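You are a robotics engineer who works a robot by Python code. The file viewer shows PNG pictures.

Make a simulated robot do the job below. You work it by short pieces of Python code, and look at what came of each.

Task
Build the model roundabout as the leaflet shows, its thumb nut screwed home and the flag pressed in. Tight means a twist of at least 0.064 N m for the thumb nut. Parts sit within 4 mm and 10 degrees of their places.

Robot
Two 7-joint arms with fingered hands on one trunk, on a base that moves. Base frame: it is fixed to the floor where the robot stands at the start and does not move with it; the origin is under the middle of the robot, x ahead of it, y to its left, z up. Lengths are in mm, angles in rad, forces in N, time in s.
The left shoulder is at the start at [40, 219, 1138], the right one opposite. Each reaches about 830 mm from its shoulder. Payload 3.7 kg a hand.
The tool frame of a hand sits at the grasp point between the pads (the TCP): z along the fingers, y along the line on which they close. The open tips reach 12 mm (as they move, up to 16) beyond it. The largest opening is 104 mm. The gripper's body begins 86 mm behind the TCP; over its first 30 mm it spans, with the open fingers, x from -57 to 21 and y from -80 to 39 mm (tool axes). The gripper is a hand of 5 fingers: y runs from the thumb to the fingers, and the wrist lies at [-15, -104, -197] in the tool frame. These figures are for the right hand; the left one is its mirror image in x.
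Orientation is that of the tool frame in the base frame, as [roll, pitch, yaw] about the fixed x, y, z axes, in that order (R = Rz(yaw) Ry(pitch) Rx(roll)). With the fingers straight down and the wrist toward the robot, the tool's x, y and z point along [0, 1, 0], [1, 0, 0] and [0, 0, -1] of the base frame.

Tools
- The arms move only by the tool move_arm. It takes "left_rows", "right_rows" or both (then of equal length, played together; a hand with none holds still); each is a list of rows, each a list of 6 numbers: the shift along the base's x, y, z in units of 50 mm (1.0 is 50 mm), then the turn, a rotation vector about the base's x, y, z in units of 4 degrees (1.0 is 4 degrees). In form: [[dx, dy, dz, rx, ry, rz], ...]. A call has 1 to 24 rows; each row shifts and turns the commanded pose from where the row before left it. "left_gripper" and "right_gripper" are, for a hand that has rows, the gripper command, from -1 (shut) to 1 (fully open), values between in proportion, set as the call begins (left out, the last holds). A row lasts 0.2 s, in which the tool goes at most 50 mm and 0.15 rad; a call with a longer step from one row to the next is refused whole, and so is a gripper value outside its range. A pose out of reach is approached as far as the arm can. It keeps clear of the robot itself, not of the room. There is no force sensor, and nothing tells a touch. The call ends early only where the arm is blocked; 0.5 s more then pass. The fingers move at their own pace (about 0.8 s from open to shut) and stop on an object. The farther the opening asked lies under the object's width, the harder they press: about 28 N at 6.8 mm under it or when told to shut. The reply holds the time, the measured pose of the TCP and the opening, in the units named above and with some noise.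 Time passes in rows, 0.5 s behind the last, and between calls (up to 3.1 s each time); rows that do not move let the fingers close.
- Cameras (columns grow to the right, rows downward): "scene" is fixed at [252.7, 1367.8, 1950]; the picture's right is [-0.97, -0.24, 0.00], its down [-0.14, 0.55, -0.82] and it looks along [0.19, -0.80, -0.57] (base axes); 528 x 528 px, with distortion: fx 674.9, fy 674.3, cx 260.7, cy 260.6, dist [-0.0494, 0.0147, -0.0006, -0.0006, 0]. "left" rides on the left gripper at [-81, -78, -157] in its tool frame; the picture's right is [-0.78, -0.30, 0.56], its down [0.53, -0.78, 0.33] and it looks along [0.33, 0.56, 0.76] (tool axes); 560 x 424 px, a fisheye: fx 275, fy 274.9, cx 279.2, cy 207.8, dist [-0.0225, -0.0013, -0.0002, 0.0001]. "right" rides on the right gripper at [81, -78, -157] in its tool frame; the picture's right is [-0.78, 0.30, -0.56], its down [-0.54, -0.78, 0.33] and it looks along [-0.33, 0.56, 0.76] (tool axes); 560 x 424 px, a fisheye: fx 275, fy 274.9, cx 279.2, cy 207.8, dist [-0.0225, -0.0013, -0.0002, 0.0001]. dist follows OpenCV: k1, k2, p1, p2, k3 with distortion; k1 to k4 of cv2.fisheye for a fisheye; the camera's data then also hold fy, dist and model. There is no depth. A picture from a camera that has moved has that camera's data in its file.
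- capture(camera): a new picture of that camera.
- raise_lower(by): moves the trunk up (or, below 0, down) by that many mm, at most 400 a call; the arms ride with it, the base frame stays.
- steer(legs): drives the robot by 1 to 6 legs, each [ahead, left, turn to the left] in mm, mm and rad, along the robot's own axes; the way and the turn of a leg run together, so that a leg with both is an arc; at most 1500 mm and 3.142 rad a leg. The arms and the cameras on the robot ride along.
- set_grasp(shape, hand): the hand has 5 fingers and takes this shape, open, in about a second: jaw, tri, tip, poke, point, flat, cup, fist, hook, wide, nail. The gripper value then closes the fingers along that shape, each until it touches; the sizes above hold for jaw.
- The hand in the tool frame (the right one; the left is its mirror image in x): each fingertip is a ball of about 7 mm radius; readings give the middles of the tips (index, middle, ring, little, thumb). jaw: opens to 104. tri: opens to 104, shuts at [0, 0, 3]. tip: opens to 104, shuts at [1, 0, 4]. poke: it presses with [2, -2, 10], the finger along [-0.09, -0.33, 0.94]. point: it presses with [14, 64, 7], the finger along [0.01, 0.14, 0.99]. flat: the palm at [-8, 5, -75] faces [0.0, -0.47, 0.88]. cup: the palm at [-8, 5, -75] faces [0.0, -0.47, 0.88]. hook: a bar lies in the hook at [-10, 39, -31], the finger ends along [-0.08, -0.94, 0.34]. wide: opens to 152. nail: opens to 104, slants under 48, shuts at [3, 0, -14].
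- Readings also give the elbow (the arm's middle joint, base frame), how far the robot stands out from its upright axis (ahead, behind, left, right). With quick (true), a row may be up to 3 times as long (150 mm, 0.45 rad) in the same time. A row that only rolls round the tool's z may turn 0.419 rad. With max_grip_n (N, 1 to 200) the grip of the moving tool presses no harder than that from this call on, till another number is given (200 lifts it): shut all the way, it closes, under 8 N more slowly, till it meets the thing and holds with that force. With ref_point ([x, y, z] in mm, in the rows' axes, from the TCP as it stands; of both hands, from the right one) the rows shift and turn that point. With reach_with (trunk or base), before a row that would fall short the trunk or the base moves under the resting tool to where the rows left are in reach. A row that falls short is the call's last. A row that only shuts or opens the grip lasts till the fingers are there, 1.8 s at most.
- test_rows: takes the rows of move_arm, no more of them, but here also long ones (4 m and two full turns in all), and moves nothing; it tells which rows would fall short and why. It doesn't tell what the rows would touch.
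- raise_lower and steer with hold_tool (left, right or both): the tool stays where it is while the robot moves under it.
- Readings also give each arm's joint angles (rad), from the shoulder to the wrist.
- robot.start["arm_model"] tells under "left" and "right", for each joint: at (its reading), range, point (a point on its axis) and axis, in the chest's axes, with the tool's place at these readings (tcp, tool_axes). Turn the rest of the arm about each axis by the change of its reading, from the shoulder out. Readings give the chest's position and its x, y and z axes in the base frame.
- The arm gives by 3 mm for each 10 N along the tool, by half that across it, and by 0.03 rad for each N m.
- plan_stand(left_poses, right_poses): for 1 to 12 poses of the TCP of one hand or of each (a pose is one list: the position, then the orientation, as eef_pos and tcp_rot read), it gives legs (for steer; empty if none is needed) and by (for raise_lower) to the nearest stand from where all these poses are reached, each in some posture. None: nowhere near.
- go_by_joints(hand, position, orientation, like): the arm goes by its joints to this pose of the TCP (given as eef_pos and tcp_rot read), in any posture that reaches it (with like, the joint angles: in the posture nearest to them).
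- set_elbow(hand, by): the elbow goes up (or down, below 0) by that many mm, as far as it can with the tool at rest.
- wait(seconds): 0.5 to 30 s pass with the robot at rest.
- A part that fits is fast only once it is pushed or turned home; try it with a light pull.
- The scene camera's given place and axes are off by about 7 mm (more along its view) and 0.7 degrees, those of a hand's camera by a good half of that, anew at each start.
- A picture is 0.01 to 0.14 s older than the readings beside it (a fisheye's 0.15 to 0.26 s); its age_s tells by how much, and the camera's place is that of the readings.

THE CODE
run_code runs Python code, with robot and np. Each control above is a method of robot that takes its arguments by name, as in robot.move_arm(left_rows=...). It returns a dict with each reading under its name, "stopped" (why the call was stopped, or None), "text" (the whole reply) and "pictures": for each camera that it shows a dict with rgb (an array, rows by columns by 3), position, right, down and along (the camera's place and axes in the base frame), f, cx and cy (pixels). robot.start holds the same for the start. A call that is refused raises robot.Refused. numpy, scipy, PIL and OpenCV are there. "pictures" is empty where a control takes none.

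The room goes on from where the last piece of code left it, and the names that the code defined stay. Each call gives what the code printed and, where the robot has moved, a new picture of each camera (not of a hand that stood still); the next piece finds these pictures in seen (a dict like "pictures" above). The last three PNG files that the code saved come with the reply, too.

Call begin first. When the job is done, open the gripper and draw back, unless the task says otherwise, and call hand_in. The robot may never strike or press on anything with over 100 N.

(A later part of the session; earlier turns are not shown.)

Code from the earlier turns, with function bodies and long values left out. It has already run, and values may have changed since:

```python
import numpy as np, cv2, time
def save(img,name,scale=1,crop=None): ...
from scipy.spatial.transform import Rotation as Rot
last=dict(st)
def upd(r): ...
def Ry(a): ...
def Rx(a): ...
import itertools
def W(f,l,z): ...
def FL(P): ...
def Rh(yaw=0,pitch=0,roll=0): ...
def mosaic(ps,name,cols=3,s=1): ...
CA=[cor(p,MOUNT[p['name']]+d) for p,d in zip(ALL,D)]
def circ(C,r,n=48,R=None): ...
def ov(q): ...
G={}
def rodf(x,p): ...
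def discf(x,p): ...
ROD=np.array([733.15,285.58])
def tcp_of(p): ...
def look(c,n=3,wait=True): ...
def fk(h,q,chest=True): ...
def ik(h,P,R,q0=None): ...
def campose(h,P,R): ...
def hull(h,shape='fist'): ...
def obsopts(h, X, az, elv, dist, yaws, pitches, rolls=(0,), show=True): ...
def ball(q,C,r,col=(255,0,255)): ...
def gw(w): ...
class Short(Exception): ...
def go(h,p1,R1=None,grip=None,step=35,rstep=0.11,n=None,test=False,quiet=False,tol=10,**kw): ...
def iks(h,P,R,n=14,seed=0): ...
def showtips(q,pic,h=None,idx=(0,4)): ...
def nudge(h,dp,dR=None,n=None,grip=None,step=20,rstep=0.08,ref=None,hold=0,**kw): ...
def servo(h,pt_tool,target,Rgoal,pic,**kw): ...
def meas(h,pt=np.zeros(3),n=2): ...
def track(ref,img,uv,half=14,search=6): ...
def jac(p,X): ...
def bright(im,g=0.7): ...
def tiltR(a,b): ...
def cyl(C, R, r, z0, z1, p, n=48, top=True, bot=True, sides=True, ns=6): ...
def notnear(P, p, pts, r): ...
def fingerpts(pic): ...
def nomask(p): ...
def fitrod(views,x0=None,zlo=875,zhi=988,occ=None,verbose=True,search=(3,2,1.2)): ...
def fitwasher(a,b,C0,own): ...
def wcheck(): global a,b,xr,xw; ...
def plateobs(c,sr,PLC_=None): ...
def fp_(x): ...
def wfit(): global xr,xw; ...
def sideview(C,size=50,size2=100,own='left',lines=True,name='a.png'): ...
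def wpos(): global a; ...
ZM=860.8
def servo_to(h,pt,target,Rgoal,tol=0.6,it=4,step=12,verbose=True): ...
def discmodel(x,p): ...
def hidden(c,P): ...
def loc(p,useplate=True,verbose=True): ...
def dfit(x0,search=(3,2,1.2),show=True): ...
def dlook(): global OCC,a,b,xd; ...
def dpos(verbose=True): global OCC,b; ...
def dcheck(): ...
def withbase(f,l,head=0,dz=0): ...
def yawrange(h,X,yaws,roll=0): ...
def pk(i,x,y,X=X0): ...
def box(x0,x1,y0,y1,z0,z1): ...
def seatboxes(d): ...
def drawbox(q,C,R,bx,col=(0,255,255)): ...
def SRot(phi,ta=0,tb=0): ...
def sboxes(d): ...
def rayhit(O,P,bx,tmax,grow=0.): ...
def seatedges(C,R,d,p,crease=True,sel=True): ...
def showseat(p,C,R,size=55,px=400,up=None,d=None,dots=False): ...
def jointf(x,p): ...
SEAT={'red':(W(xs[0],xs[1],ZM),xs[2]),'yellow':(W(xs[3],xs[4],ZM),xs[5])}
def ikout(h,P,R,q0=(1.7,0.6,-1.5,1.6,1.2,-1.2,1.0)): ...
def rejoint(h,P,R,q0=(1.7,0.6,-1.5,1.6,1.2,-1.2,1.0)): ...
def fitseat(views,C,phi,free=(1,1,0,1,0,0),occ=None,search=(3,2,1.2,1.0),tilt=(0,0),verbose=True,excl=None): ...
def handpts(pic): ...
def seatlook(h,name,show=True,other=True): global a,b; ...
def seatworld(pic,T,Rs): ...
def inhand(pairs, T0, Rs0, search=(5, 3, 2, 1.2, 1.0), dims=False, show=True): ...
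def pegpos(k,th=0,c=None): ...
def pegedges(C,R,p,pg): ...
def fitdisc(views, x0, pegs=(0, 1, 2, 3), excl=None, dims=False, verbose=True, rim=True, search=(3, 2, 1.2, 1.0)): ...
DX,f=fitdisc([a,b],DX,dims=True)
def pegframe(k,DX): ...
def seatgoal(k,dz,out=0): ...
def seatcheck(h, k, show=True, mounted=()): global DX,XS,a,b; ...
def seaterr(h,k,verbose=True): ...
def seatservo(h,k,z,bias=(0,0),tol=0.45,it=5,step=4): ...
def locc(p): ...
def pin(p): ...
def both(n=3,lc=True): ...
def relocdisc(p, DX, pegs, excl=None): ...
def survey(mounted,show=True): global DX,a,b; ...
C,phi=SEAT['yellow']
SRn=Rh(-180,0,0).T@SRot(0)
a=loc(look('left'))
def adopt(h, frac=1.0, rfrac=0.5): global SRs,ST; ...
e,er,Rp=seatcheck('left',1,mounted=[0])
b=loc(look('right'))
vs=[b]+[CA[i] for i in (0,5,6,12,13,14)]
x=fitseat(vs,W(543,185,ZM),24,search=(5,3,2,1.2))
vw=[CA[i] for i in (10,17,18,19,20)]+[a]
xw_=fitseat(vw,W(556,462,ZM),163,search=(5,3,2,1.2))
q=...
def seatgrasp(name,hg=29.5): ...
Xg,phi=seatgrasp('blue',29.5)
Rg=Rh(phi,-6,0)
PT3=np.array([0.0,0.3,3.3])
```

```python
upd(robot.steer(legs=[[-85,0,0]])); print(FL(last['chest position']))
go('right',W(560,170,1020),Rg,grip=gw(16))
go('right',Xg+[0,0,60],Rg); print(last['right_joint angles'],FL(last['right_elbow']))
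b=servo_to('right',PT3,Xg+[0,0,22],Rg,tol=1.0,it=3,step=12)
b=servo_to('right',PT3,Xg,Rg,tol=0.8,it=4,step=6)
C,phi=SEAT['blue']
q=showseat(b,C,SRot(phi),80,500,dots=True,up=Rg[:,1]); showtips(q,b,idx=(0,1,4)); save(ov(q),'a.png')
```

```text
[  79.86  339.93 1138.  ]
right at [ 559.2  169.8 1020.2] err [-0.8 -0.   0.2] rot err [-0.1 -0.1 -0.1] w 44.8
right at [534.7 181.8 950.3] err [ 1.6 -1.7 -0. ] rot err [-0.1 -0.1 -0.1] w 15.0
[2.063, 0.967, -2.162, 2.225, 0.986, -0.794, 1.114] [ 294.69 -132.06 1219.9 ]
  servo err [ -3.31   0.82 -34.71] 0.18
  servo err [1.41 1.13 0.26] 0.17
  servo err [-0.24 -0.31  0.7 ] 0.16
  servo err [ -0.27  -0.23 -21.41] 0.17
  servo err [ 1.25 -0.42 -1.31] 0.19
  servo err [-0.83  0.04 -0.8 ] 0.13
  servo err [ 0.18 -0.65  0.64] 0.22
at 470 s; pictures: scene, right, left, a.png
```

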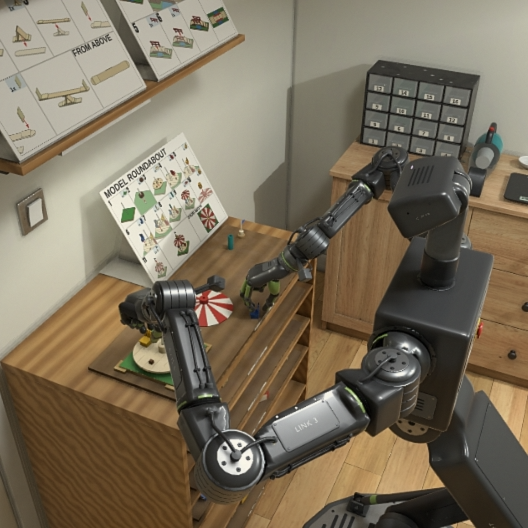

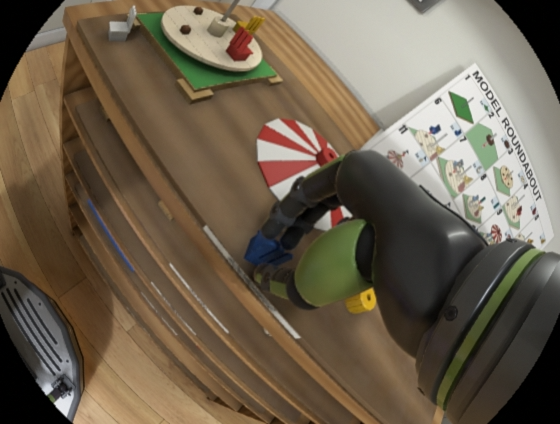

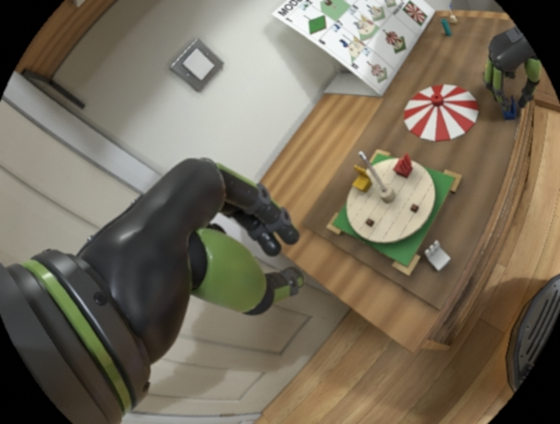

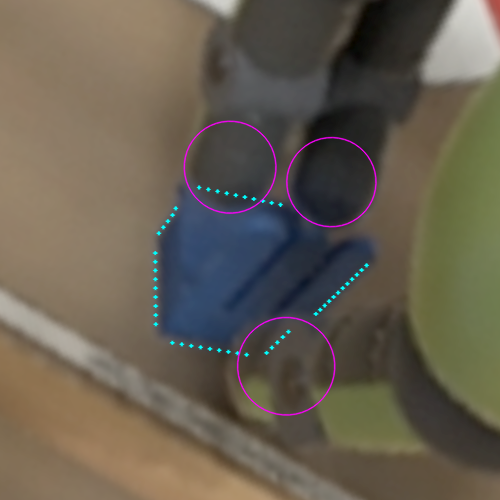

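```python
nudge('right',[0,0,0],n=2,grip=gw(9))
nudge('right',[0,0,0],n=1,grip=-1,max_grip_n=10)
print(last['right_grip_width'],last['right_fingertips'])
b=loc(look('right')); P,R=tcp_of(b); ST=R.T@(C-P); SRs=R.T@SRot(phi); print(ST)
nudge('right',[0,0,18],n=3)
b=loc(look('right')); Cc,Rs=seatworld(b,ST,SRs); q1=showseat(b,Cc,Rs,70,500,dots=True)
Cn=W(556,190,ZM+20); Rn=SRot(120)@SRs.T
go('right',W(550,188,ZM+20)-(SRot(72)@SRs.T)@ST,SRot(72)@SRs.T,rstep=0.09)
go('right',Cn-Rn@ST,Rn,rstep=0.09); print(last['right_joint angles'],FL(last['right_elbow']))
a,b=both(); Cc,Rs=seatworld(b,ST,SRs); print(FL(Cc))
mosaic([ov(q1),ov(showseat(b,Cc,Rs,70,500,dots=True)),ov(showseat(a,Cc,Rs,90,500,dots=True))],'a.png',3)
```

```text
1.3 [[9.5, 6.3, 4.1], [-8.9, 5.8, 4.1], [-25.5, -7.0, -60.4], [-36.2, -7.8, -65.6], [0.1, -7.6, 2.3]]
  loc right lm 41 edge 59 d [ 0.61 -0.62  0.6 ] [ 0.06 -0.02 -0.05] -0.42 mad 0.04
[-0.57  6.22 32.66]
  loc right lm 38 edge 58 d [ 0.4  -0.29  0.45] [ 0.06 -0.02 -0.03] -0.38 mad 0.04
right at [546.  178.3 911.6] err [-0.5 -0.6 -1. ] rot err [0.3 0.4 0.1] w 1.1
right at [561.  180.8 912.9] err [ 0.6 -0.7  0.3] rot err [-0.4 -0.1  0. ] w 1.2
[1.597, 0.674, -1.73, 1.26, 2.388, -1.433, -1.616] [ 378.99  -62.16 1136.9 ]
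  loc left lm 18 edge 61 d [-0.6  -0.94 -0.22] [-0.04  0.04  0.02] -0.45 mad 0.06
  loc right lm 6 edge 0 d [-0.94 -0.27 -0.75] [-0.    0.02 -0.02] -0.36 mad 0.27
[555.94 188.43 880.78]
at 480 s; pictures: scene, right, a.png
```

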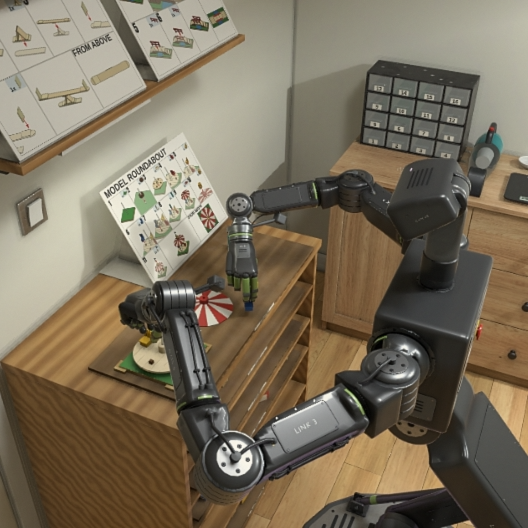

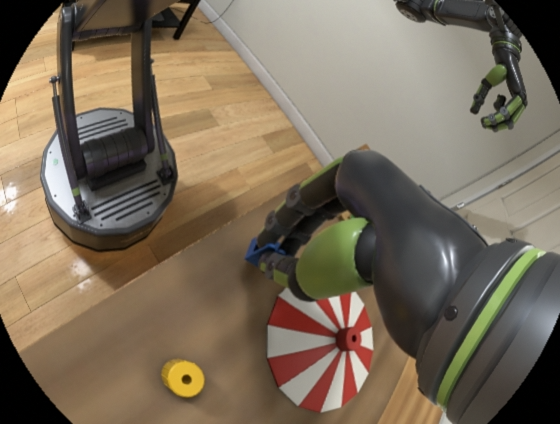

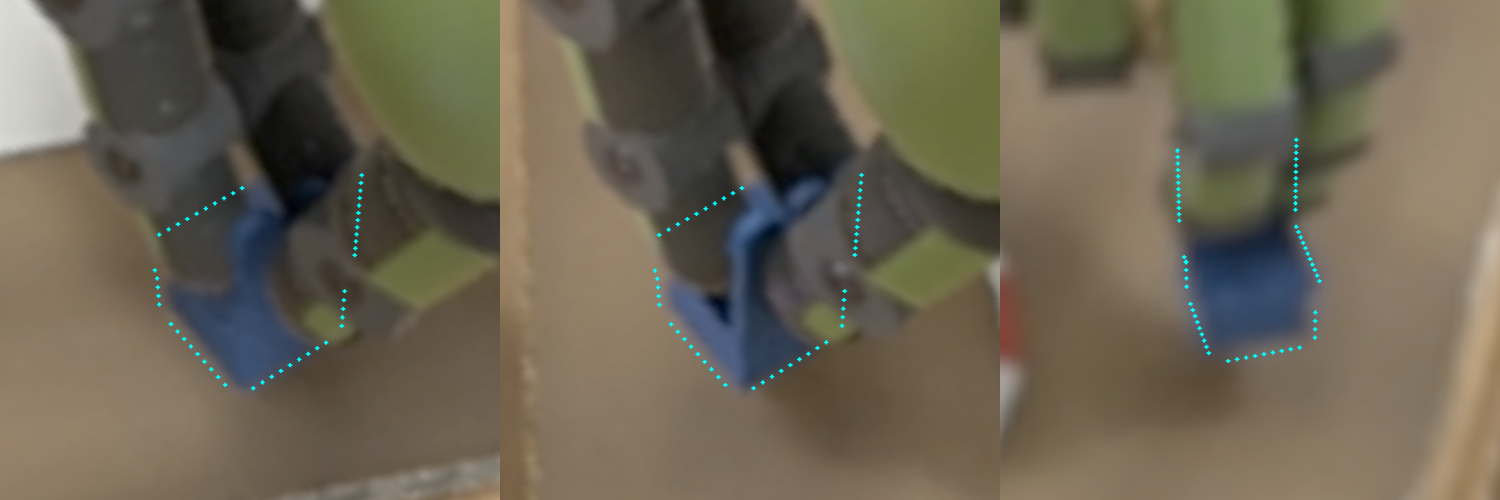

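```python
T_,R_,x=inhand([(a,b)],ST+[0,-1.5,0],SRs@Ry(5),search=(3,2,1.5,1.2),show=False)
print(np.degrees(Rot.from_matrix(SRs.T@R_).as_rotvec()))
T2=T_; R2=SRs@Ry(np.clip(np.degrees(Rot.from_matrix(SRs.T@R_).as_rotvec())[1],3,9))
Rn=SRot(120)@R2.T
b=servo_to('right',T2,W(556,190,ZM+6),Rn,tol=1.5,it=3,step=6)
b=servo_to('right',T2,W(556,190,ZM+0.3),Rn,tol=1.5,it=3,step=3)
a=loc(look('left')); Cc,Rs=seatworld(b,T2,R2)
mosaic([ov(showseat(b,Cc,Rs,70,500,dots=True)),ov(showseat(a,Cc,Rs,90,500,dots=True))],'a.png',2)
```

```text
n [46, 18] mad 0.111
T [-0.88  4.68 30.19] rot [ 3.04 -0.12 -3.87] off [-0.16 -0.04 -0.06] dims [  9.7   9.6  10.6  11.8  11.9  14.4 -10.1   2.6   4.7]
[ 2.87  4.88 -4.  ]
  servo err [ -1.15   2.94 -16.36] 5.27
  servo err [-0.19 -0.64 -0.8 ] 0.46
  servo err [-0.26 -0.48 -6.62] 0.46
  servo err [-0.78 -0.06 -0.74] 0.34
  loc left lm 20 edge 61 d [-0.39 -0.91 -0.29] [-0.03  0.04  0.04] -0.47 mad 0.04
at 484 s; pictures: scene, right, a.png
```

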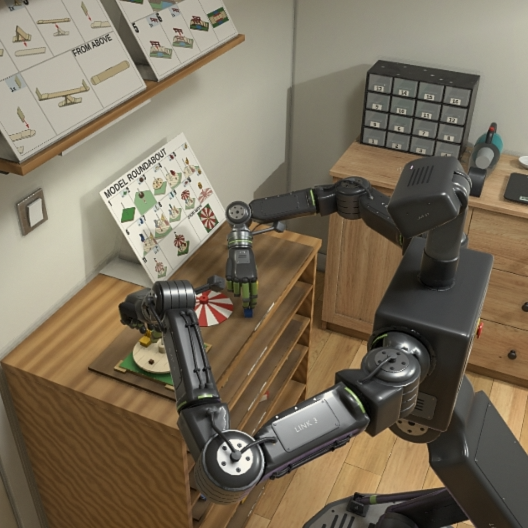

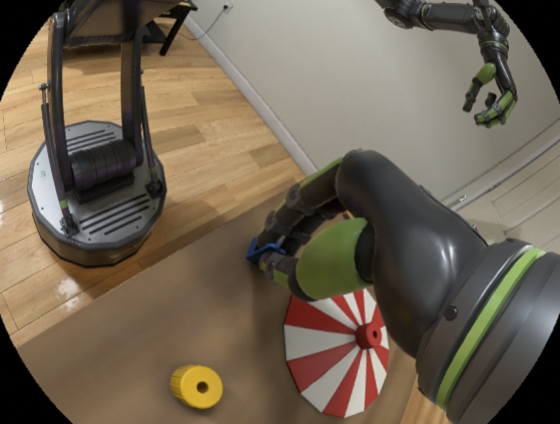

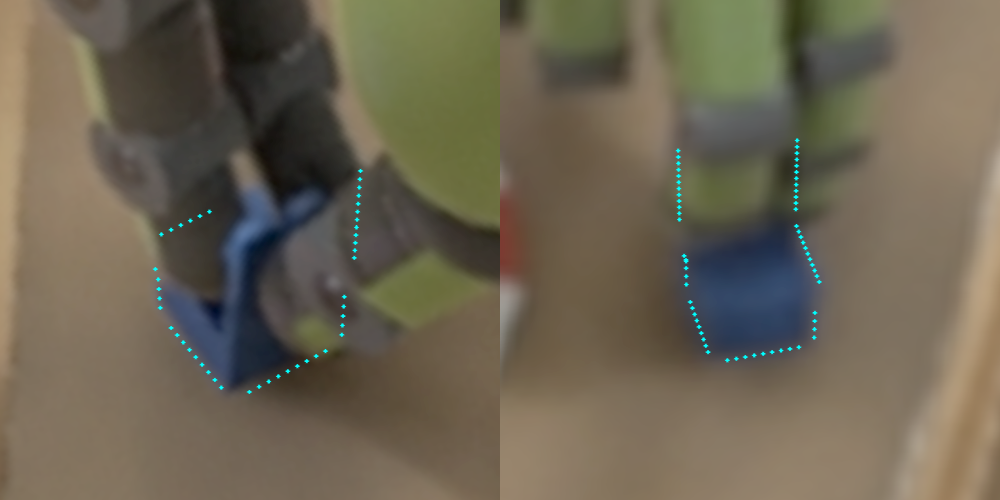

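```python
nudge('right',[0,0,-1.2],n=1)
nudge('right',[0,0,0],n=2,grip=gw(8))
nudge('right',[0,0,1],n=2,grip=gw(15))
nudge('right',[0,0,30],n=4)
nudge('right',[0,0,40],n=2)
b=loc(look('right')); v1=b
go('right',W(580,120,1020),Rh(70,-6,0))
v2=loc(look('right'))
go('right',W(600,20,1040),Rh(20,-20,0))
upd(robot.set_grasp(shape='fist',hand='right'))
v3=loc(look('right')); a=loc(look('left'))
vs=[v1,v2,v3,a]
x=fitseat(vs,W(556,190,ZM),118,search=(5,3,2,1.2)); print(FL(x[:3]),x[3]); SEAT['blue']=(x[:3],x[3])
mosaic([ov(showseat(p,x[:3],SRot(x[3]),60,350)) for p in vs],'a.png',4)
```

```text
loc right lm 11 edge 9 d [-1.48  0.23 -0.92] [ 0.01  0.04 -0.01] -0.36 mad 0.08
right at [ 578.9  118.9 1020.2] err [-1.3 -0.9  0.2] rot err [ 0.1  0.2 -0.2] w 17.9
  loc right lm 7 edge 0 d [ 0.52  0.14 -0.61] [ 0.02  0.02 -0.03] -0.36 mad 0.09
right at [ 598.8   19.3 1038. ] err [-1.4 -0.5 -2. ] rot err [-0.3 -0.3  0.3] w 17.9
  loc right lm 29 edge 0 d [-0.68  0.34 -0.09] [ 0.04  0.02 -0.04] -0.36 mad 0.03
  loc left lm 20 edge 63 d [ 0.55 -1.2   0.3 ] [-0.01 -0.01 -0.04] -0.48 mad 0.05
  n [52, 52, 48, 62] mad 0.206
[554.08 194.8  860.8 ] 118.63848478409847
at 497 s; pictures: scene, right, a.png
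```

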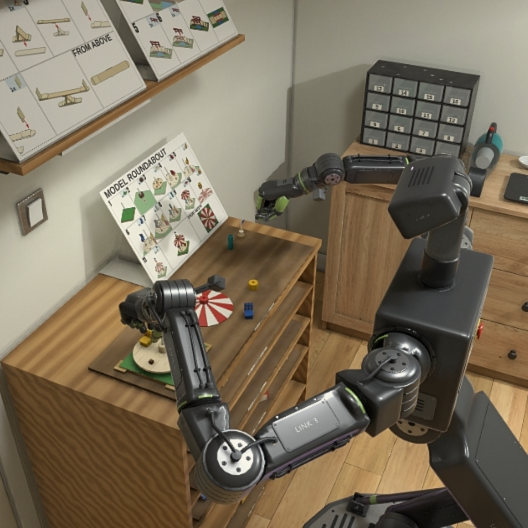

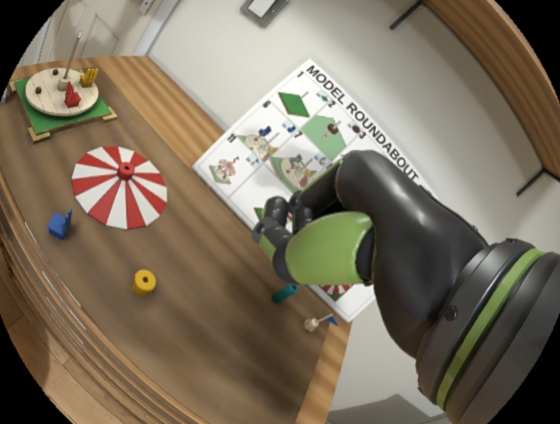

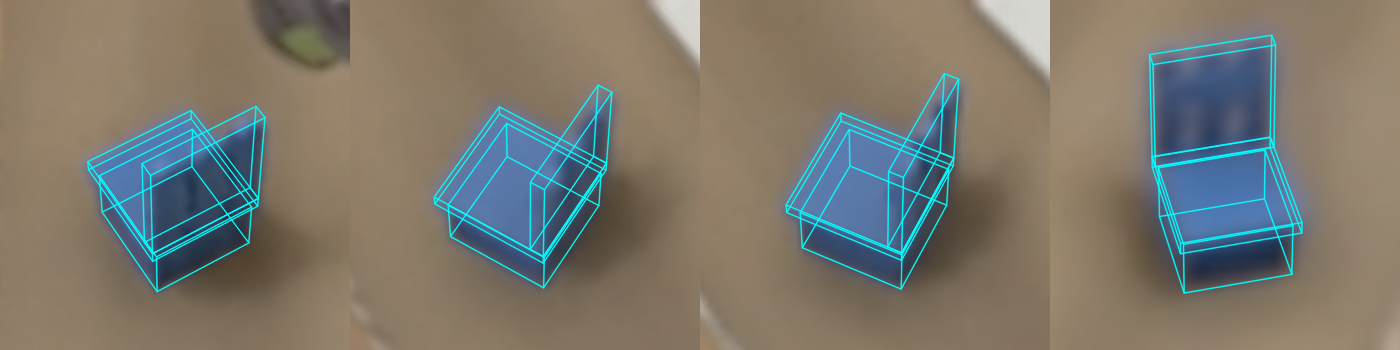

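```python
def pickseat(h,name,pitch=-9,hg=28):
    global a,b,C,phi,Rg,Xg
    Xg,phi=seatgrasp(name,hg); Rg=Rh(phi-(180 if h=='left' else 0),pitch,0); C=SEAT[name][0]
    go(h,Xg+[0,0,60],Rg,grip=gw(16)); print(last[h+'_joint angles'],FL(last[h+'_elbow']))
    p=servo_to(h,PT3,Xg+[0,0,22],Rg,tol=1.0,it=3,step=12)
    p=servo_to(h,PT3,Xg,Rg,tol=0.8,it=4,step=6)
    o_=loc(look('right' if h=='left' else 'left'))
    qs=[showseat(p,C,SRot(phi),80,500,dots=True,up=Rg[:,1]),showseat(o_,C,SRot(phi),100,500,dots=True)]
    for q in qs: showtips(q,p,idx=(0,1,4))
    mosaic([ov(q) for q in qs],'a.png',2)
go('left',W(560,400,1080),Rh(-45,-9,0))
go('left',W(558,220,1030),Rh(-61,-9,0))
pickseat('left','blue')
```

```text
left at [ 559.4  399.5 1081.1] err [-0.7 -0.4  1.1] rot err [ 0.1 -0.1 -0. ] w 13.8
left at [ 557.7  219.9 1029.2] err [-0.3 -0.  -0.8] rot err [0.  0.1 0.2] w 13.8
left at [558. 189. 951.] err [0.  2.2 2.2] rot err [0.1 0.  0.1] w 15.6
[1.372, 0.173, -1.354, 1.587, 1.117, -0.986, 0.358] [ 425.38  591.71 1080.8 ]
  servo err [ -0.75  -0.05 -35.75] 0.16
  servo err [-0.04 -0.07  0.54] 0.12
  servo err [ -0.12  -0.05 -21.58] 0.12
  servo err [-1.32 -1.07 -0.58] 0.17
  servo err [-0.09  0.06  0.44] 0.15
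  loc right lm 27 edge 0 d [-0.74  0.54  0.56] [ 0.06 -0.01 -0.05] -0.36 mad 0.05
at 507 s; pictures: scene, left, a.png
```

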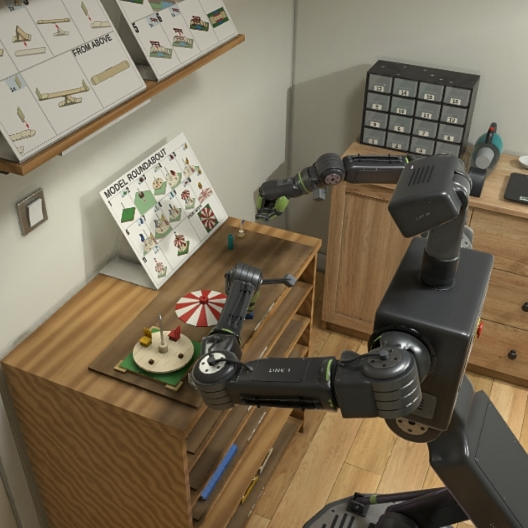

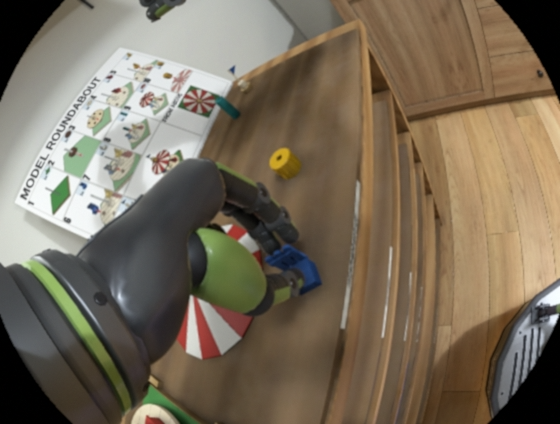

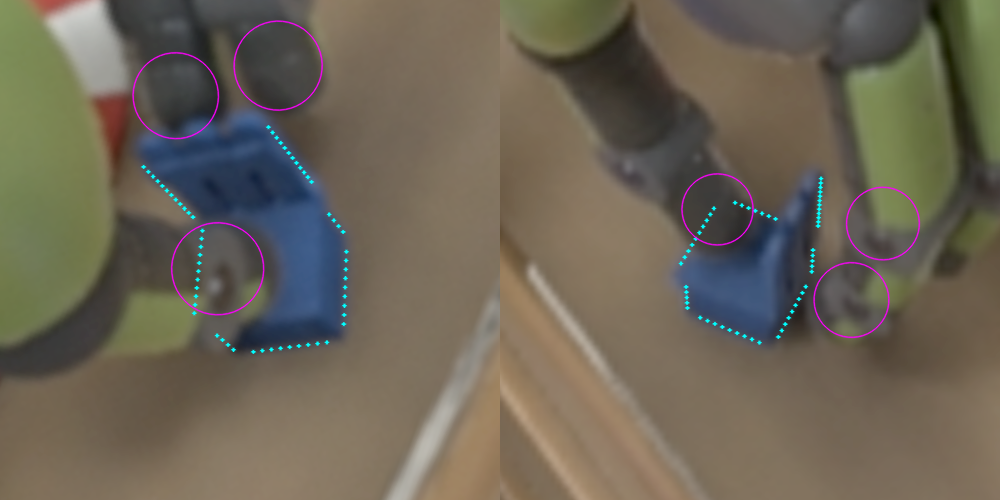

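```python
def closeseat(h):
    global ST,SRs
    nudge(h,[0,0,0],n=2,grip=gw(9))
    nudge(h,[0,0,0],n=1,grip=-1,max_grip_n=12)
    print(last[h+'_grip_width'],last[h+'_fingertips'])
    p=loc(look(h)); P,R=tcp_of(p); ST=R.T@(C-P); SRs=R.T@SRot(phi); print(ST)
    nudge(h,[0,0,16],n=3); nudge(h,[0,0,80],n=4)
closeseat('left')
go('left',W(580,300,1100),Rh(-40,-9,0),step=25)
go('left',W(580,430,1120),Rh(-10,-9,0),step=25)
upd(robot.steer(legs=[[80,0,0]])); print(FL(last['chest position']))
XI=W(660,430,1080)
o=obsopts('right',XI,-108,3,170,(52,),(-48,),(5,))
go('right',W(720,200,1070),Rh(35,-35,0))
go('right',o[0][3],o[0][4]); print(last['right_joint angles'],FL(last['right_elbow']))
INS=[]
for y in (-65,-10):
    go('left',XI+[0,0,30],Rh(y,-12,0),step=25)
    a,b=both(); INS.append((b,a))
T_,R_,x=inhand(INS,np.array([-2.5,-15.5,26]),SRn@Rot.from_rotvec(np.radians([0,-13.5,4])).as_matrix(),search=(5,3,2,1.5,1.2,1.0))
print(np.degrees(Rot.from_matrix(SRn.T@R_).as_rotvec()))
```

```text
7.0 [[-9.6, 7.0, 3.0], [9.4, 8.2, 2.8], [25.4, -5.6, -64.0], [35.7, -6.9, -69.3], [0.1, -6.3, 1.3]]
  loc left lm 38 edge 14 d [ 0.09  0.09 -0.19] [-0.    0.01  0.01] -0.36 mad 0.03
[ -0.12 -12.93  29.33]
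left at [ 578.7  299.9 1104.1] err [-1.3  0.2  4.1] rot err [ 0.1 -0.4 -0.1] w 5.1
left at [ 579.5  431.8 1119.6] err [-0.1  1.8 -0.4] rot err [-0.4 -0.2 -0.3] w 5.1
[ 159.8  337.3 1139.1]
(52, -48, 5) tcp [ 767.  364. 1036.] px [144.  98.] free 95 zmin 1002.0 dxy 98.0 jm 0.79 elbow [ 471.  -43. 1142.]
right at [ 721.4  199.2 1069.6] err [ 1.3 -1.  -0.4] rot err [-0.1  0.   0. ] w 0.0
right at [ 765.5  366.3 1037.1] err [-0.9  2.2  0.7] rot err [ 0.1 -0.1 -0.1] w 0.0
[1.532, 0.604, -1.667, 1.541, 0.721, 0.052, 0.874] [ 469.22  -43.66 1126.6 ]
left at [ 661.4  429.4 1110.5] err [ 1.3 -0.8  0.5] rot err [-0.1  0.3 -0.1] w 4.1
  loc left lm 19 edge 68 d [ 0.36 -0.2  -0.34] [0.01 0.01 0.01] -0.47 mad 0.04
  loc right lm 1 edge 27 d [-0.91  0.22 -1.36] [-0.02  0.03  0.02] -0.39 mad 0.08
left at [ 660.9  431.1 1106.9] err [ 1.1  0.9 -3.1] rot err [ 0.4 -0.4  0.1] w 4.2
  loc left lm 33 edge 74 d [-0.33  0.23  0.23] [-0.02 -0.02 -0.02] -0.45 mad 0.09
  loc right lm 1 edge 27 d [-0.79  0.68 -0.94] [-0.01  0.02  0.02] -0.4 mad 0.05
  n [42, 6, 26] mad 0.105
T [ -1.43 -12.66  30.1 ] rot [-0.84  3.19 -3.56] off [ 0.39 -0.02 -0.05 -1.81  0.    4.23] dims [  9.7   9.6  10.6  11.8  11.9  14.4 -10.1   2.6   4.7]
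[ -0.53 -10.33   0.35]
at 527 s; pictures: scene, right, left, a.png
```

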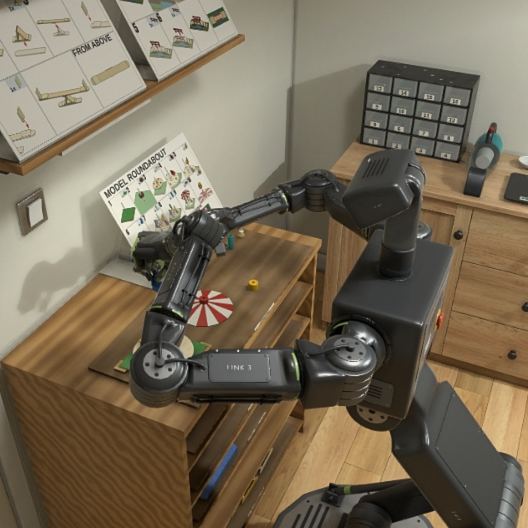

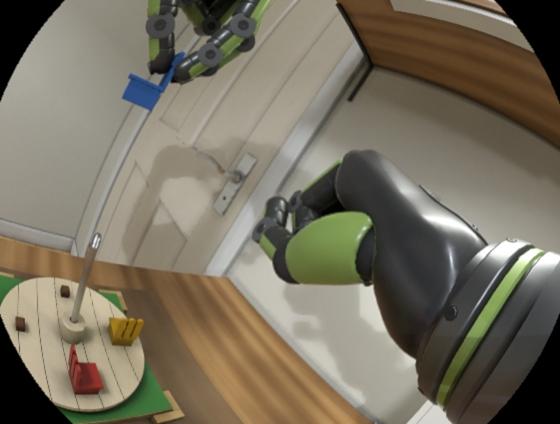

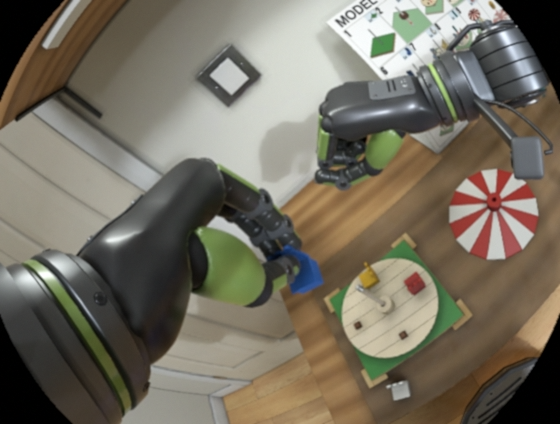

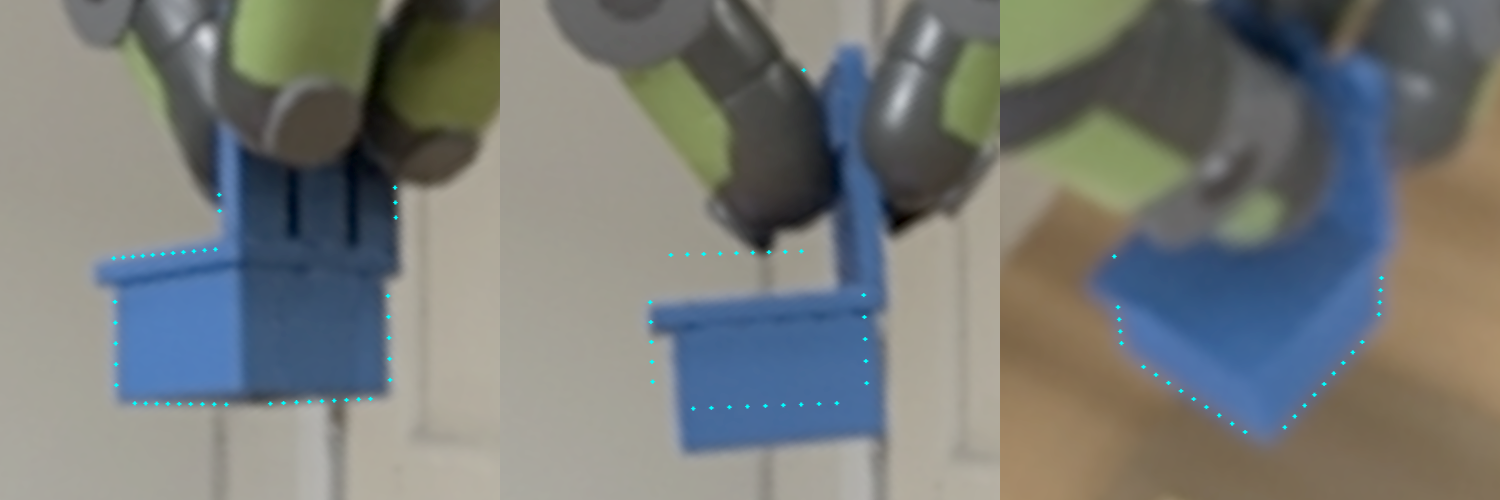

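```python
T_,R_,x=inhand(INS,T_,R_,search=(3,2,1.5,1.2,1.0))
print(np.degrees(Rot.from_matrix(SRn.T@R_).as_rotvec()))
ST,SRs=T_,R_
Cg,Rhd=seatgoal(2,0); Pg=Cg-Rhd@ST
for z in (930,960,993): print('rod in tool',Rhd.T@(np.r_[ROD,z]-Pg))
Cr,Rr_=pegframe(1,DX); print('yellow in tool',Rhd.T@(Cr+Rr_@[12,10,14]-Pg),Rhd.T@(Cr+Rr_@[-9,10,38]-Pg))
Xp=pegframe(2,DX)[0]
o=obsopts('right',Xp+[0,0,8],-135,20,215,(10,20,30),(-40,-50),(0,10))
```

```text
n [41, 32, 27] mad 0.133
T [ -1.38 -12.53  30.23] rot [ 0.42  0.87 -1.81] off [ 0.15 -0.1  -0.01  0.65 -0.02  0.31] dims [  9.7   9.6  10.6  11.8  11.9  14.4 -10.1   2.6   4.7]
[ 0.05 -9.47 -1.42]
rod in tool [-49.38  -6.55 -11.43]
rod in tool [-49.47  -1.72 -41.04]
rod in tool [-49.57   3.59 -73.61]
yellow in tool [-37.91  25.97  22.5 ] [-58.94  29.4   -1.23]
(10, -40, 10) tcp [699. 302. 889.] px [ 78. 135.] free 69 zmin 857.0 dxy 143.0 jm 0.52 elbow [401. -55. 966.]
(10, -50, 10) tcp [710. 304. 920.] px [ 57. 174.] free 54 zmin 881.0 dxy 142.0 jm 0.53 elbow [383. -46. 939.]
(20, -40, 0) tcp [703. 303. 898.] px [ 90. 119.] free 74 zmin 874.0 dxy 138.0 jm 0.52 elbow [413. -58. 984.]
(20, -40, 10) tcp [700. 333. 889.] px [119. 149.] free 112 zmin 857.0 dxy 112.0 jm 0.58 elbow [402. -49. 960.]
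(20, -50, 0) tcp [712. 307. 927.] px [ 64. 159.] free 60 zmin 895.0 dxy 138.0 jm 0.53 elbow [385. -44. 938.]
(20, -50, 10) tcp [711. 336. 920.] px [ 97. 190.] free 94 zmin 881.0 dxy 112.0 jm 0.6 elbow [376. -31. 921.]
(30, -40, 0) tcp [704. 334. 898.] px [128. 139.] free 117 zmin 874.0 dxy 105.0 jm 0.59 elbow [415. -51. 980.]
(30, -40, 10) tcp [696. 363. 889.] px [160. 166.] free 109 zmin 857.0 dxy 79.0 jm 0.65 elbow [407. -40. 958.]
(30, -50, 0) tcp [713. 339. 927.] px [102. 180.] free 97 zmin 895.0 dxy 105.0 jm 0.59 elbow [392. -39. 940.]
(30, -50, 10) tcp [706. 369. 920.] px [138. 208.] free 114 zmin 881.0 dxy 79.0 jm 0.67 elbow [379. -18. 914.]
at 527 s; pictures: a.png
```

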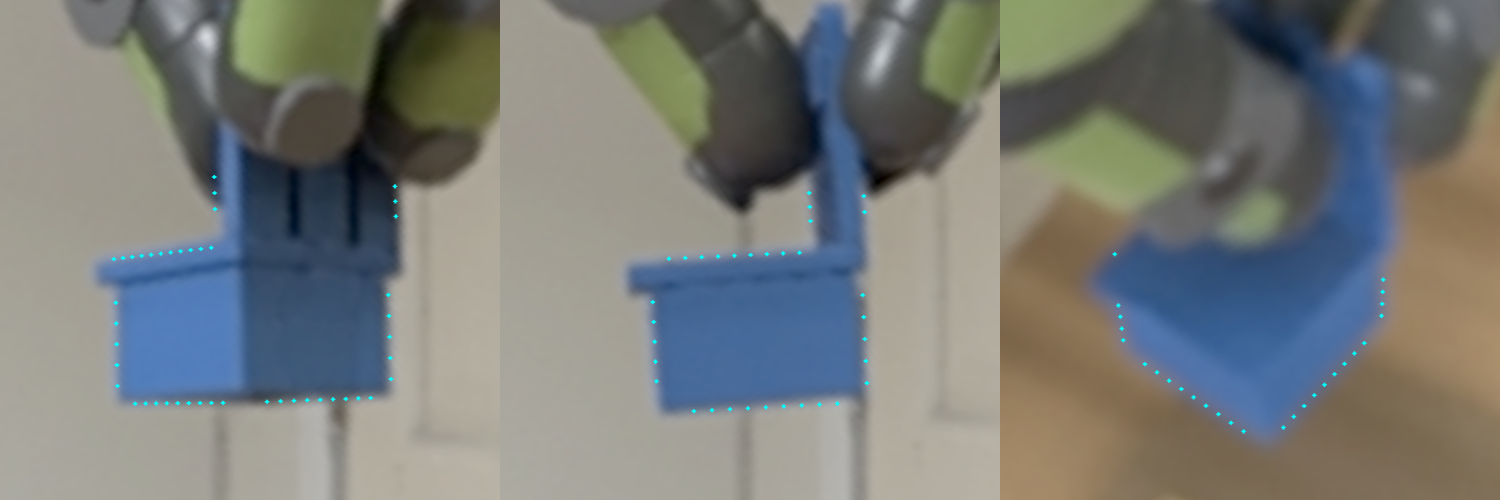

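```python
def obstacles(mounted,roof=True):
    o=[np.r_[ROD,z] for z in range(900,996,5)]
    for j in mounted:
        C_,R_=pegframe(j,DX); o+=[C_+R_@v for v in itertools.product((-10,12),(-11,11),(14,))]+[C_+R_@[-9,y,38] for y in(-11,0,11)]
    o+=list(circ(np.r_[ROD,888],70,24))
    if roof: o+=list(circ(G['roofhub'][:3],12,8))+list(circ(np.r_[G['roofhub'][:2],875],40,16))
    return np.array(o)
def clear(h,P,R,obs):
    T=(obs-P)@R
    if h=='left': T=T*[-1,1,1]
    def db(lo,hi): return np.linalg.norm(np.maximum(np.maximum(lo-T,T-np.array(hi)),0),axis=1).min()
    return min(db(np.array([-58,-52,-129]),[28,41,-12]),db(np.array([56,-103,-182]),[106,-53,-132]),db(np.array([-60,-150,-240]),[30,-20,-100]))
o=obsopts('right',Xp+[0,0,8],-138,25,220,(18,),(-48,),(0,)); print(clear('right',o[0][3],o[0][4],obstacles([0,1])))
Cg,Rhd=seatgoal(2,150,20)
go('left',Cg-Rhd@ST,Rhd,step=25)
go('right',W(720,290,1040),Rh(25,-42,0))
go('right',o[0][3],o[0][4],step=20); print(last['right_joint angles'],FL(last['right_elbow']))
b=loc(look('right')); pin(b)
survey([0,1],show=False)
Cg,Rhd=seatgoal(2,50,8)
go('left',Cg-Rhd@ST,Rhd,step=15)
a=loc(look('left')); Cg,Rhd=seatgoal(2,18); servo('left',ST,Cg,Rhd,a,step=8)
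e,er,Rp=seatcheck('left',2,mounted=[0,1])
```

```text
(18, -48, 0) tcp [705. 309. 941.] px [ 62. 177.] free 60 zmin 910.0 dxy 134.0 jm 0.47 elbow [413. -51. 977.]
24.45355305201963
left at [ 676.9  488.7 1070.6] err [0.8 0.4 1. ] rot err [-0.   0.4 -0.1] w 5.6
right at [ 715.8  287.9 1040.4] err [-4.5 -1.2  0.4] rot err [ 0.  -0.  -0.2] w 0.0
right at [707.9 309.8 940.4] err [ 3.1  0.3 -0.1] rot err [0.1 0.3 0.5] w 0.0
[0.817, 0.6, -1.182, 2.037, -0.346, -0.969, 1.286] [399.9  -45.91 952.6 ]
  loc right lm 3 edge 39 d [ 0.11  0.01 -0.46] [ 0.02  0.03 -0.04] -0.39 mad 0.04
  loc left lm 16 edge 69 d [-0.1  -0.5  -0.38] [-0.02  0.02  0.01] -0.45 mad 0.05
disc [ -0.11   0.45 888.41] [-2.55 -0.08  0.06]
 seat 0 [-0.58 -0.04  0.2 ] yaw -0.3
 seat 1 [-0.41  0.04  0.16] yaw -3.4
left at [675.1 475.2 968. ] err [-0.8 -1.  -2.2] rot err [0.1 0.1 0.1] w 4.2
  loc left lm 4 edge 58 d [ 0.07 -0.77 -0.01] [-0.02  0.   -0.02] -0.45 mad 0.07
  move [ -1.15  -6.08 -29.77] [-0.07 -0.13 -0.21]
  loc left lm 4 edge 53 d [ 0.3  -0.48  0.  ] [ 0.01  0.01 -0.05] -0.48 mad 0.08
disc [ -0.13   0.26 888.38] [-2.37 -0.01  0.22] 
seat-peg (fwd,in,up) [ 0.35 -0.34 21.18] rot [2.5  1.22 1.05] | by hand [ 1.7   0.16 20.65] [0.03 0.02 0.01]
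at 537 s; pictures: scene, right, left, a.png
```

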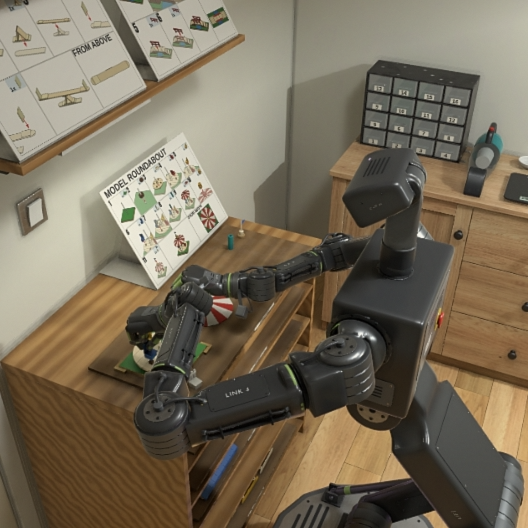

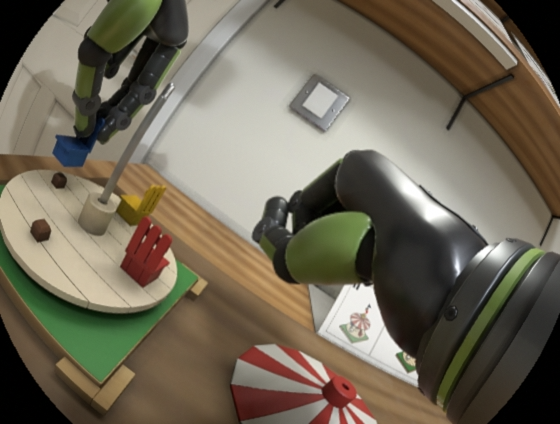

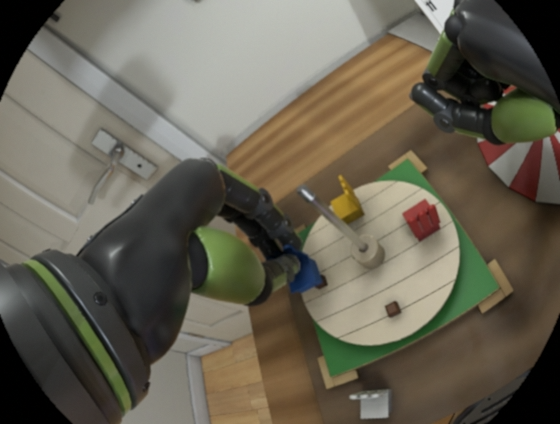

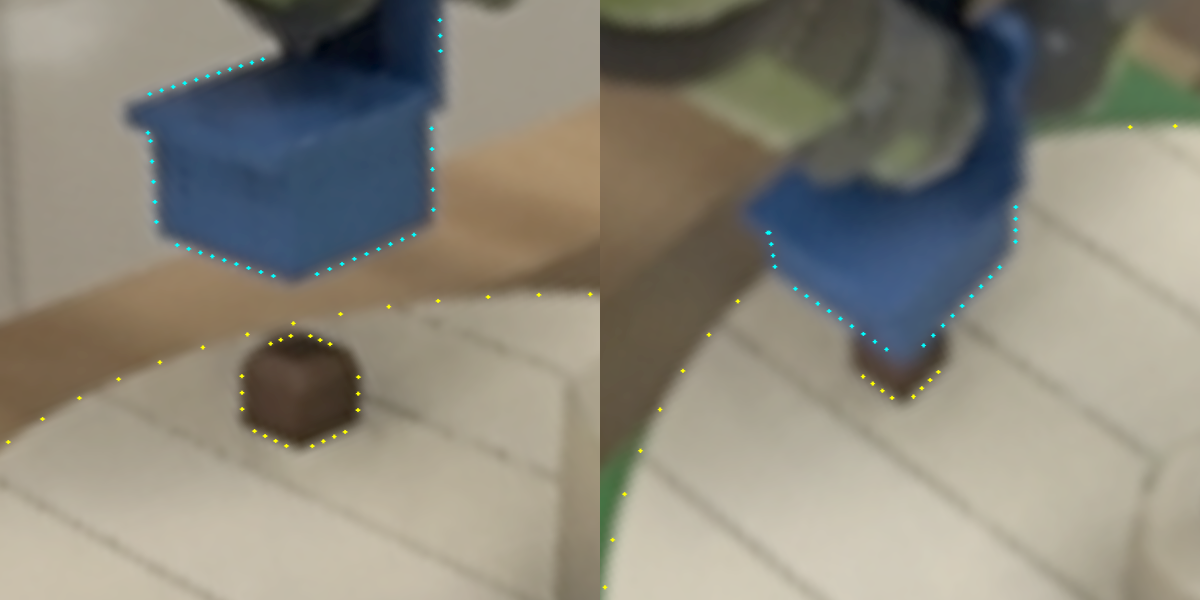

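```python
adopt('left',0.9,0.6)
Cg,Rhd=seatgoal(2,12); servo('left',ST,Cg,Rhd,a,step=4)
seatservo('left',2,11,it=4)
e,er,Rp=seatcheck('left',2,mounted=[0,1])
```

```text
move [ 0.52 -1.35 -9.19] [ 1.64  0.37 -0.64]
  seat-peg [-0.85  0.47 11.67] [ 0.26  0.35 -0.25]
  seat-peg [-0.4  -0.28 11.46] [ 0.26  0.36 -0.27]
  seat-peg [-0.57 -0.19 10.34] [ 0.25  0.31 -0.21]
  seat-peg [ 0.79 -0.41 11.11] [ 0.31  0.35 -0.21]
  loc left lm 4 edge 52 d [-0.65 -0.88 -0.11] [ 0.02  0.03 -0.06] -0.44 mad 0.09
disc [  0.06   0.42 888.17] [-2.26  0.02  0.25] 
seat-peg (fwd,in,up) [ 0.98  0.14 11.79] rot [1.27 0.51 0.25] | by hand [ 0.81 -0.3  11.33] [ 0.34  0.39 -0.31]
at 541 s; pictures: scene, left, a.png
```

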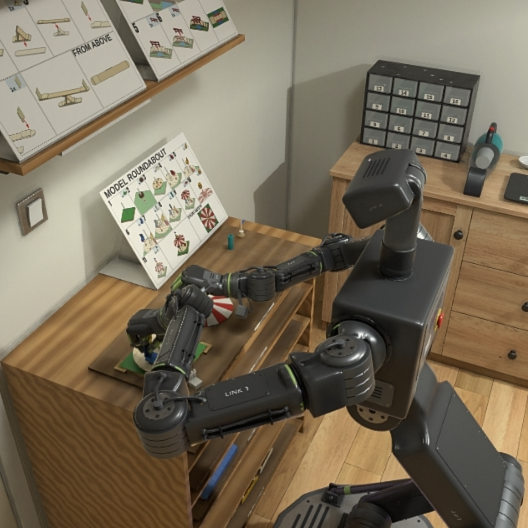

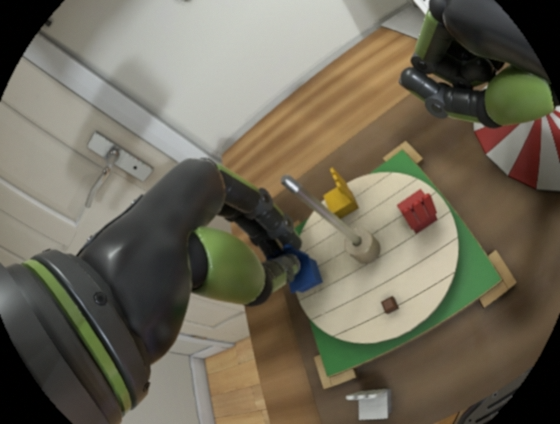

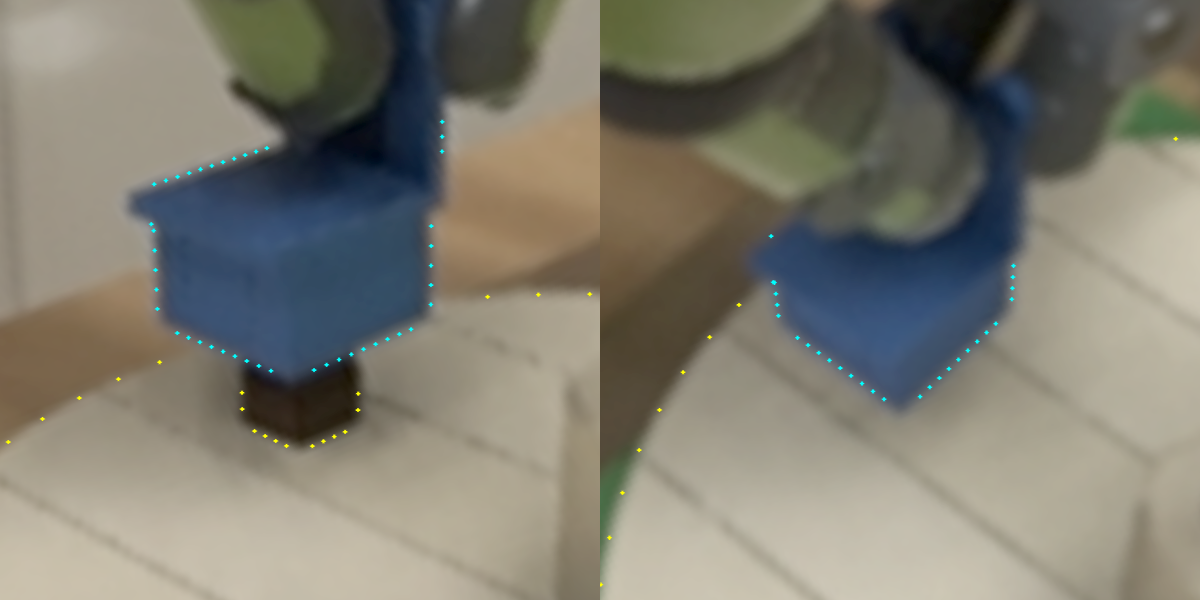

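```python
nudge('left',Rp@[-0.8,0,-1.5],n=1)
nudge('left',Rp@[0,0,-4.5],n=3)
e,er,Rp=seatcheck('left',2,mounted=[0,1])
```

```text
loc left lm 4 edge 52 d [ 0.32 -0.78  0.44] [ 0.01  0.01 -0.04] -0.45 mad 0.08
disc [  0.08   0.38 888.05] [-2.21 -0.01  0.31] 
seat-peg (fwd,in,up) [0.37 0.31 5.95] rot [1.1  1.29 0.63] | by hand [0.19 0.2  5.13] [ 0.24  0.42 -0.41]
at 543 s; pictures: scene, left, a.png
```

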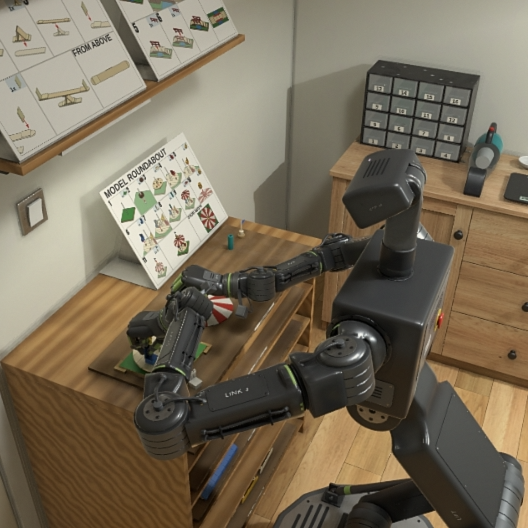

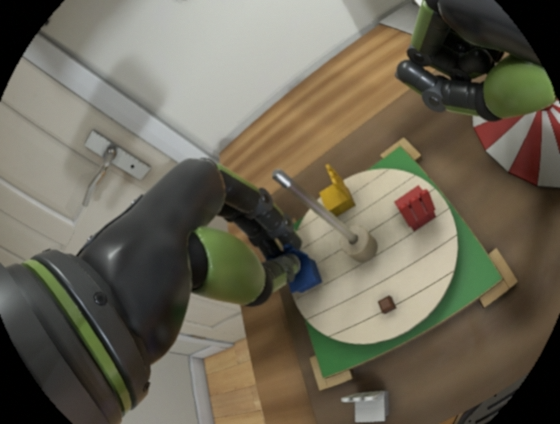

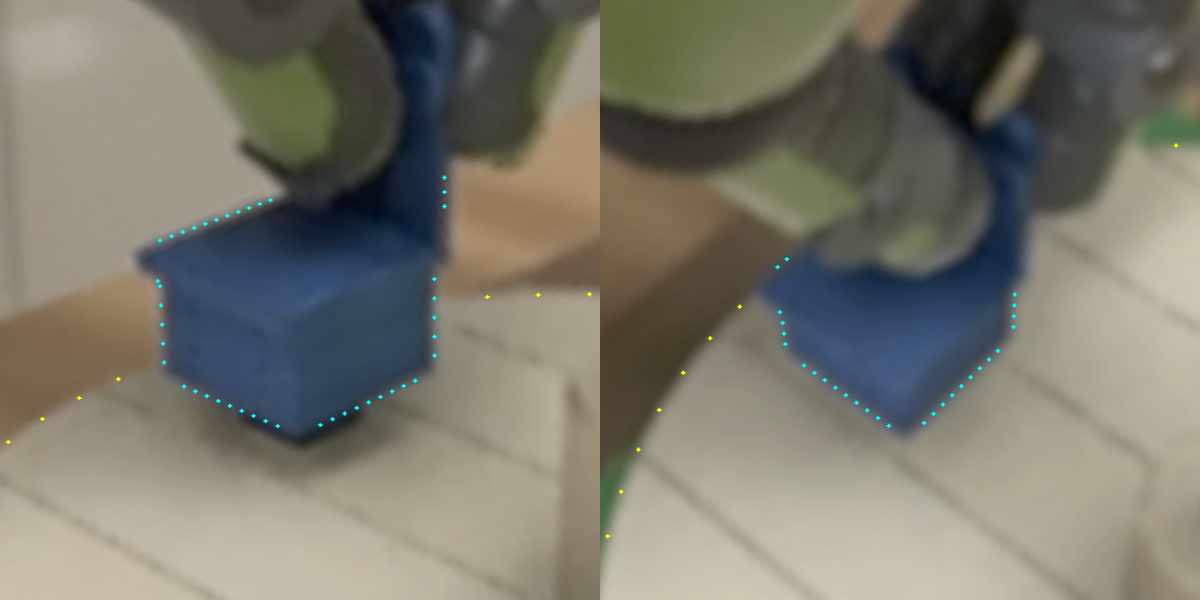

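```python
nudge('left',Rp@[1.0,0,-3],n=2)
e,er,Rp=seatcheck('left',2,mounted=[0,1],show=False)
nudge('left',Rp@[np.clip(-DX[3]*0.83,0,1.2),0,-e[2]-0.1],n=2)
e,er,Rp=seatcheck('left',2,mounted=[0,1])
```

```text
loc left lm 4 edge 51 d [ 0.32 -1.39 -0.22] [ 0.02  0.01 -0.08] -0.46 mad 0.08
disc [ -0.01   0.45 888.06] [-0.77  0.03  0.27] 
seat-peg (fwd,in,up) [0.12 0.19 1.91] rot [ 0.41  1.53 -0.06] | by hand [0.2  0.18 1.29] [ 0.38  0.4  -1.84]
  loc left lm 4 edge 50 d [ 0.72 -1.05 -0.5 ] [ 0.01  0.01 -0.05] -0.51 mad 0.08
disc [ -0.16   0.38 888.21] [-0.59 -0.07  0.31] 
seat-peg (fwd,in,up) [-0.18 -0.09  0.48] rot [0.19 0.14 0.28] | by hand [-0.37  0.18 -0.03] [ 0.14  0.44 -1.96]
at 546 s; pictures: scene, left, a.png
```

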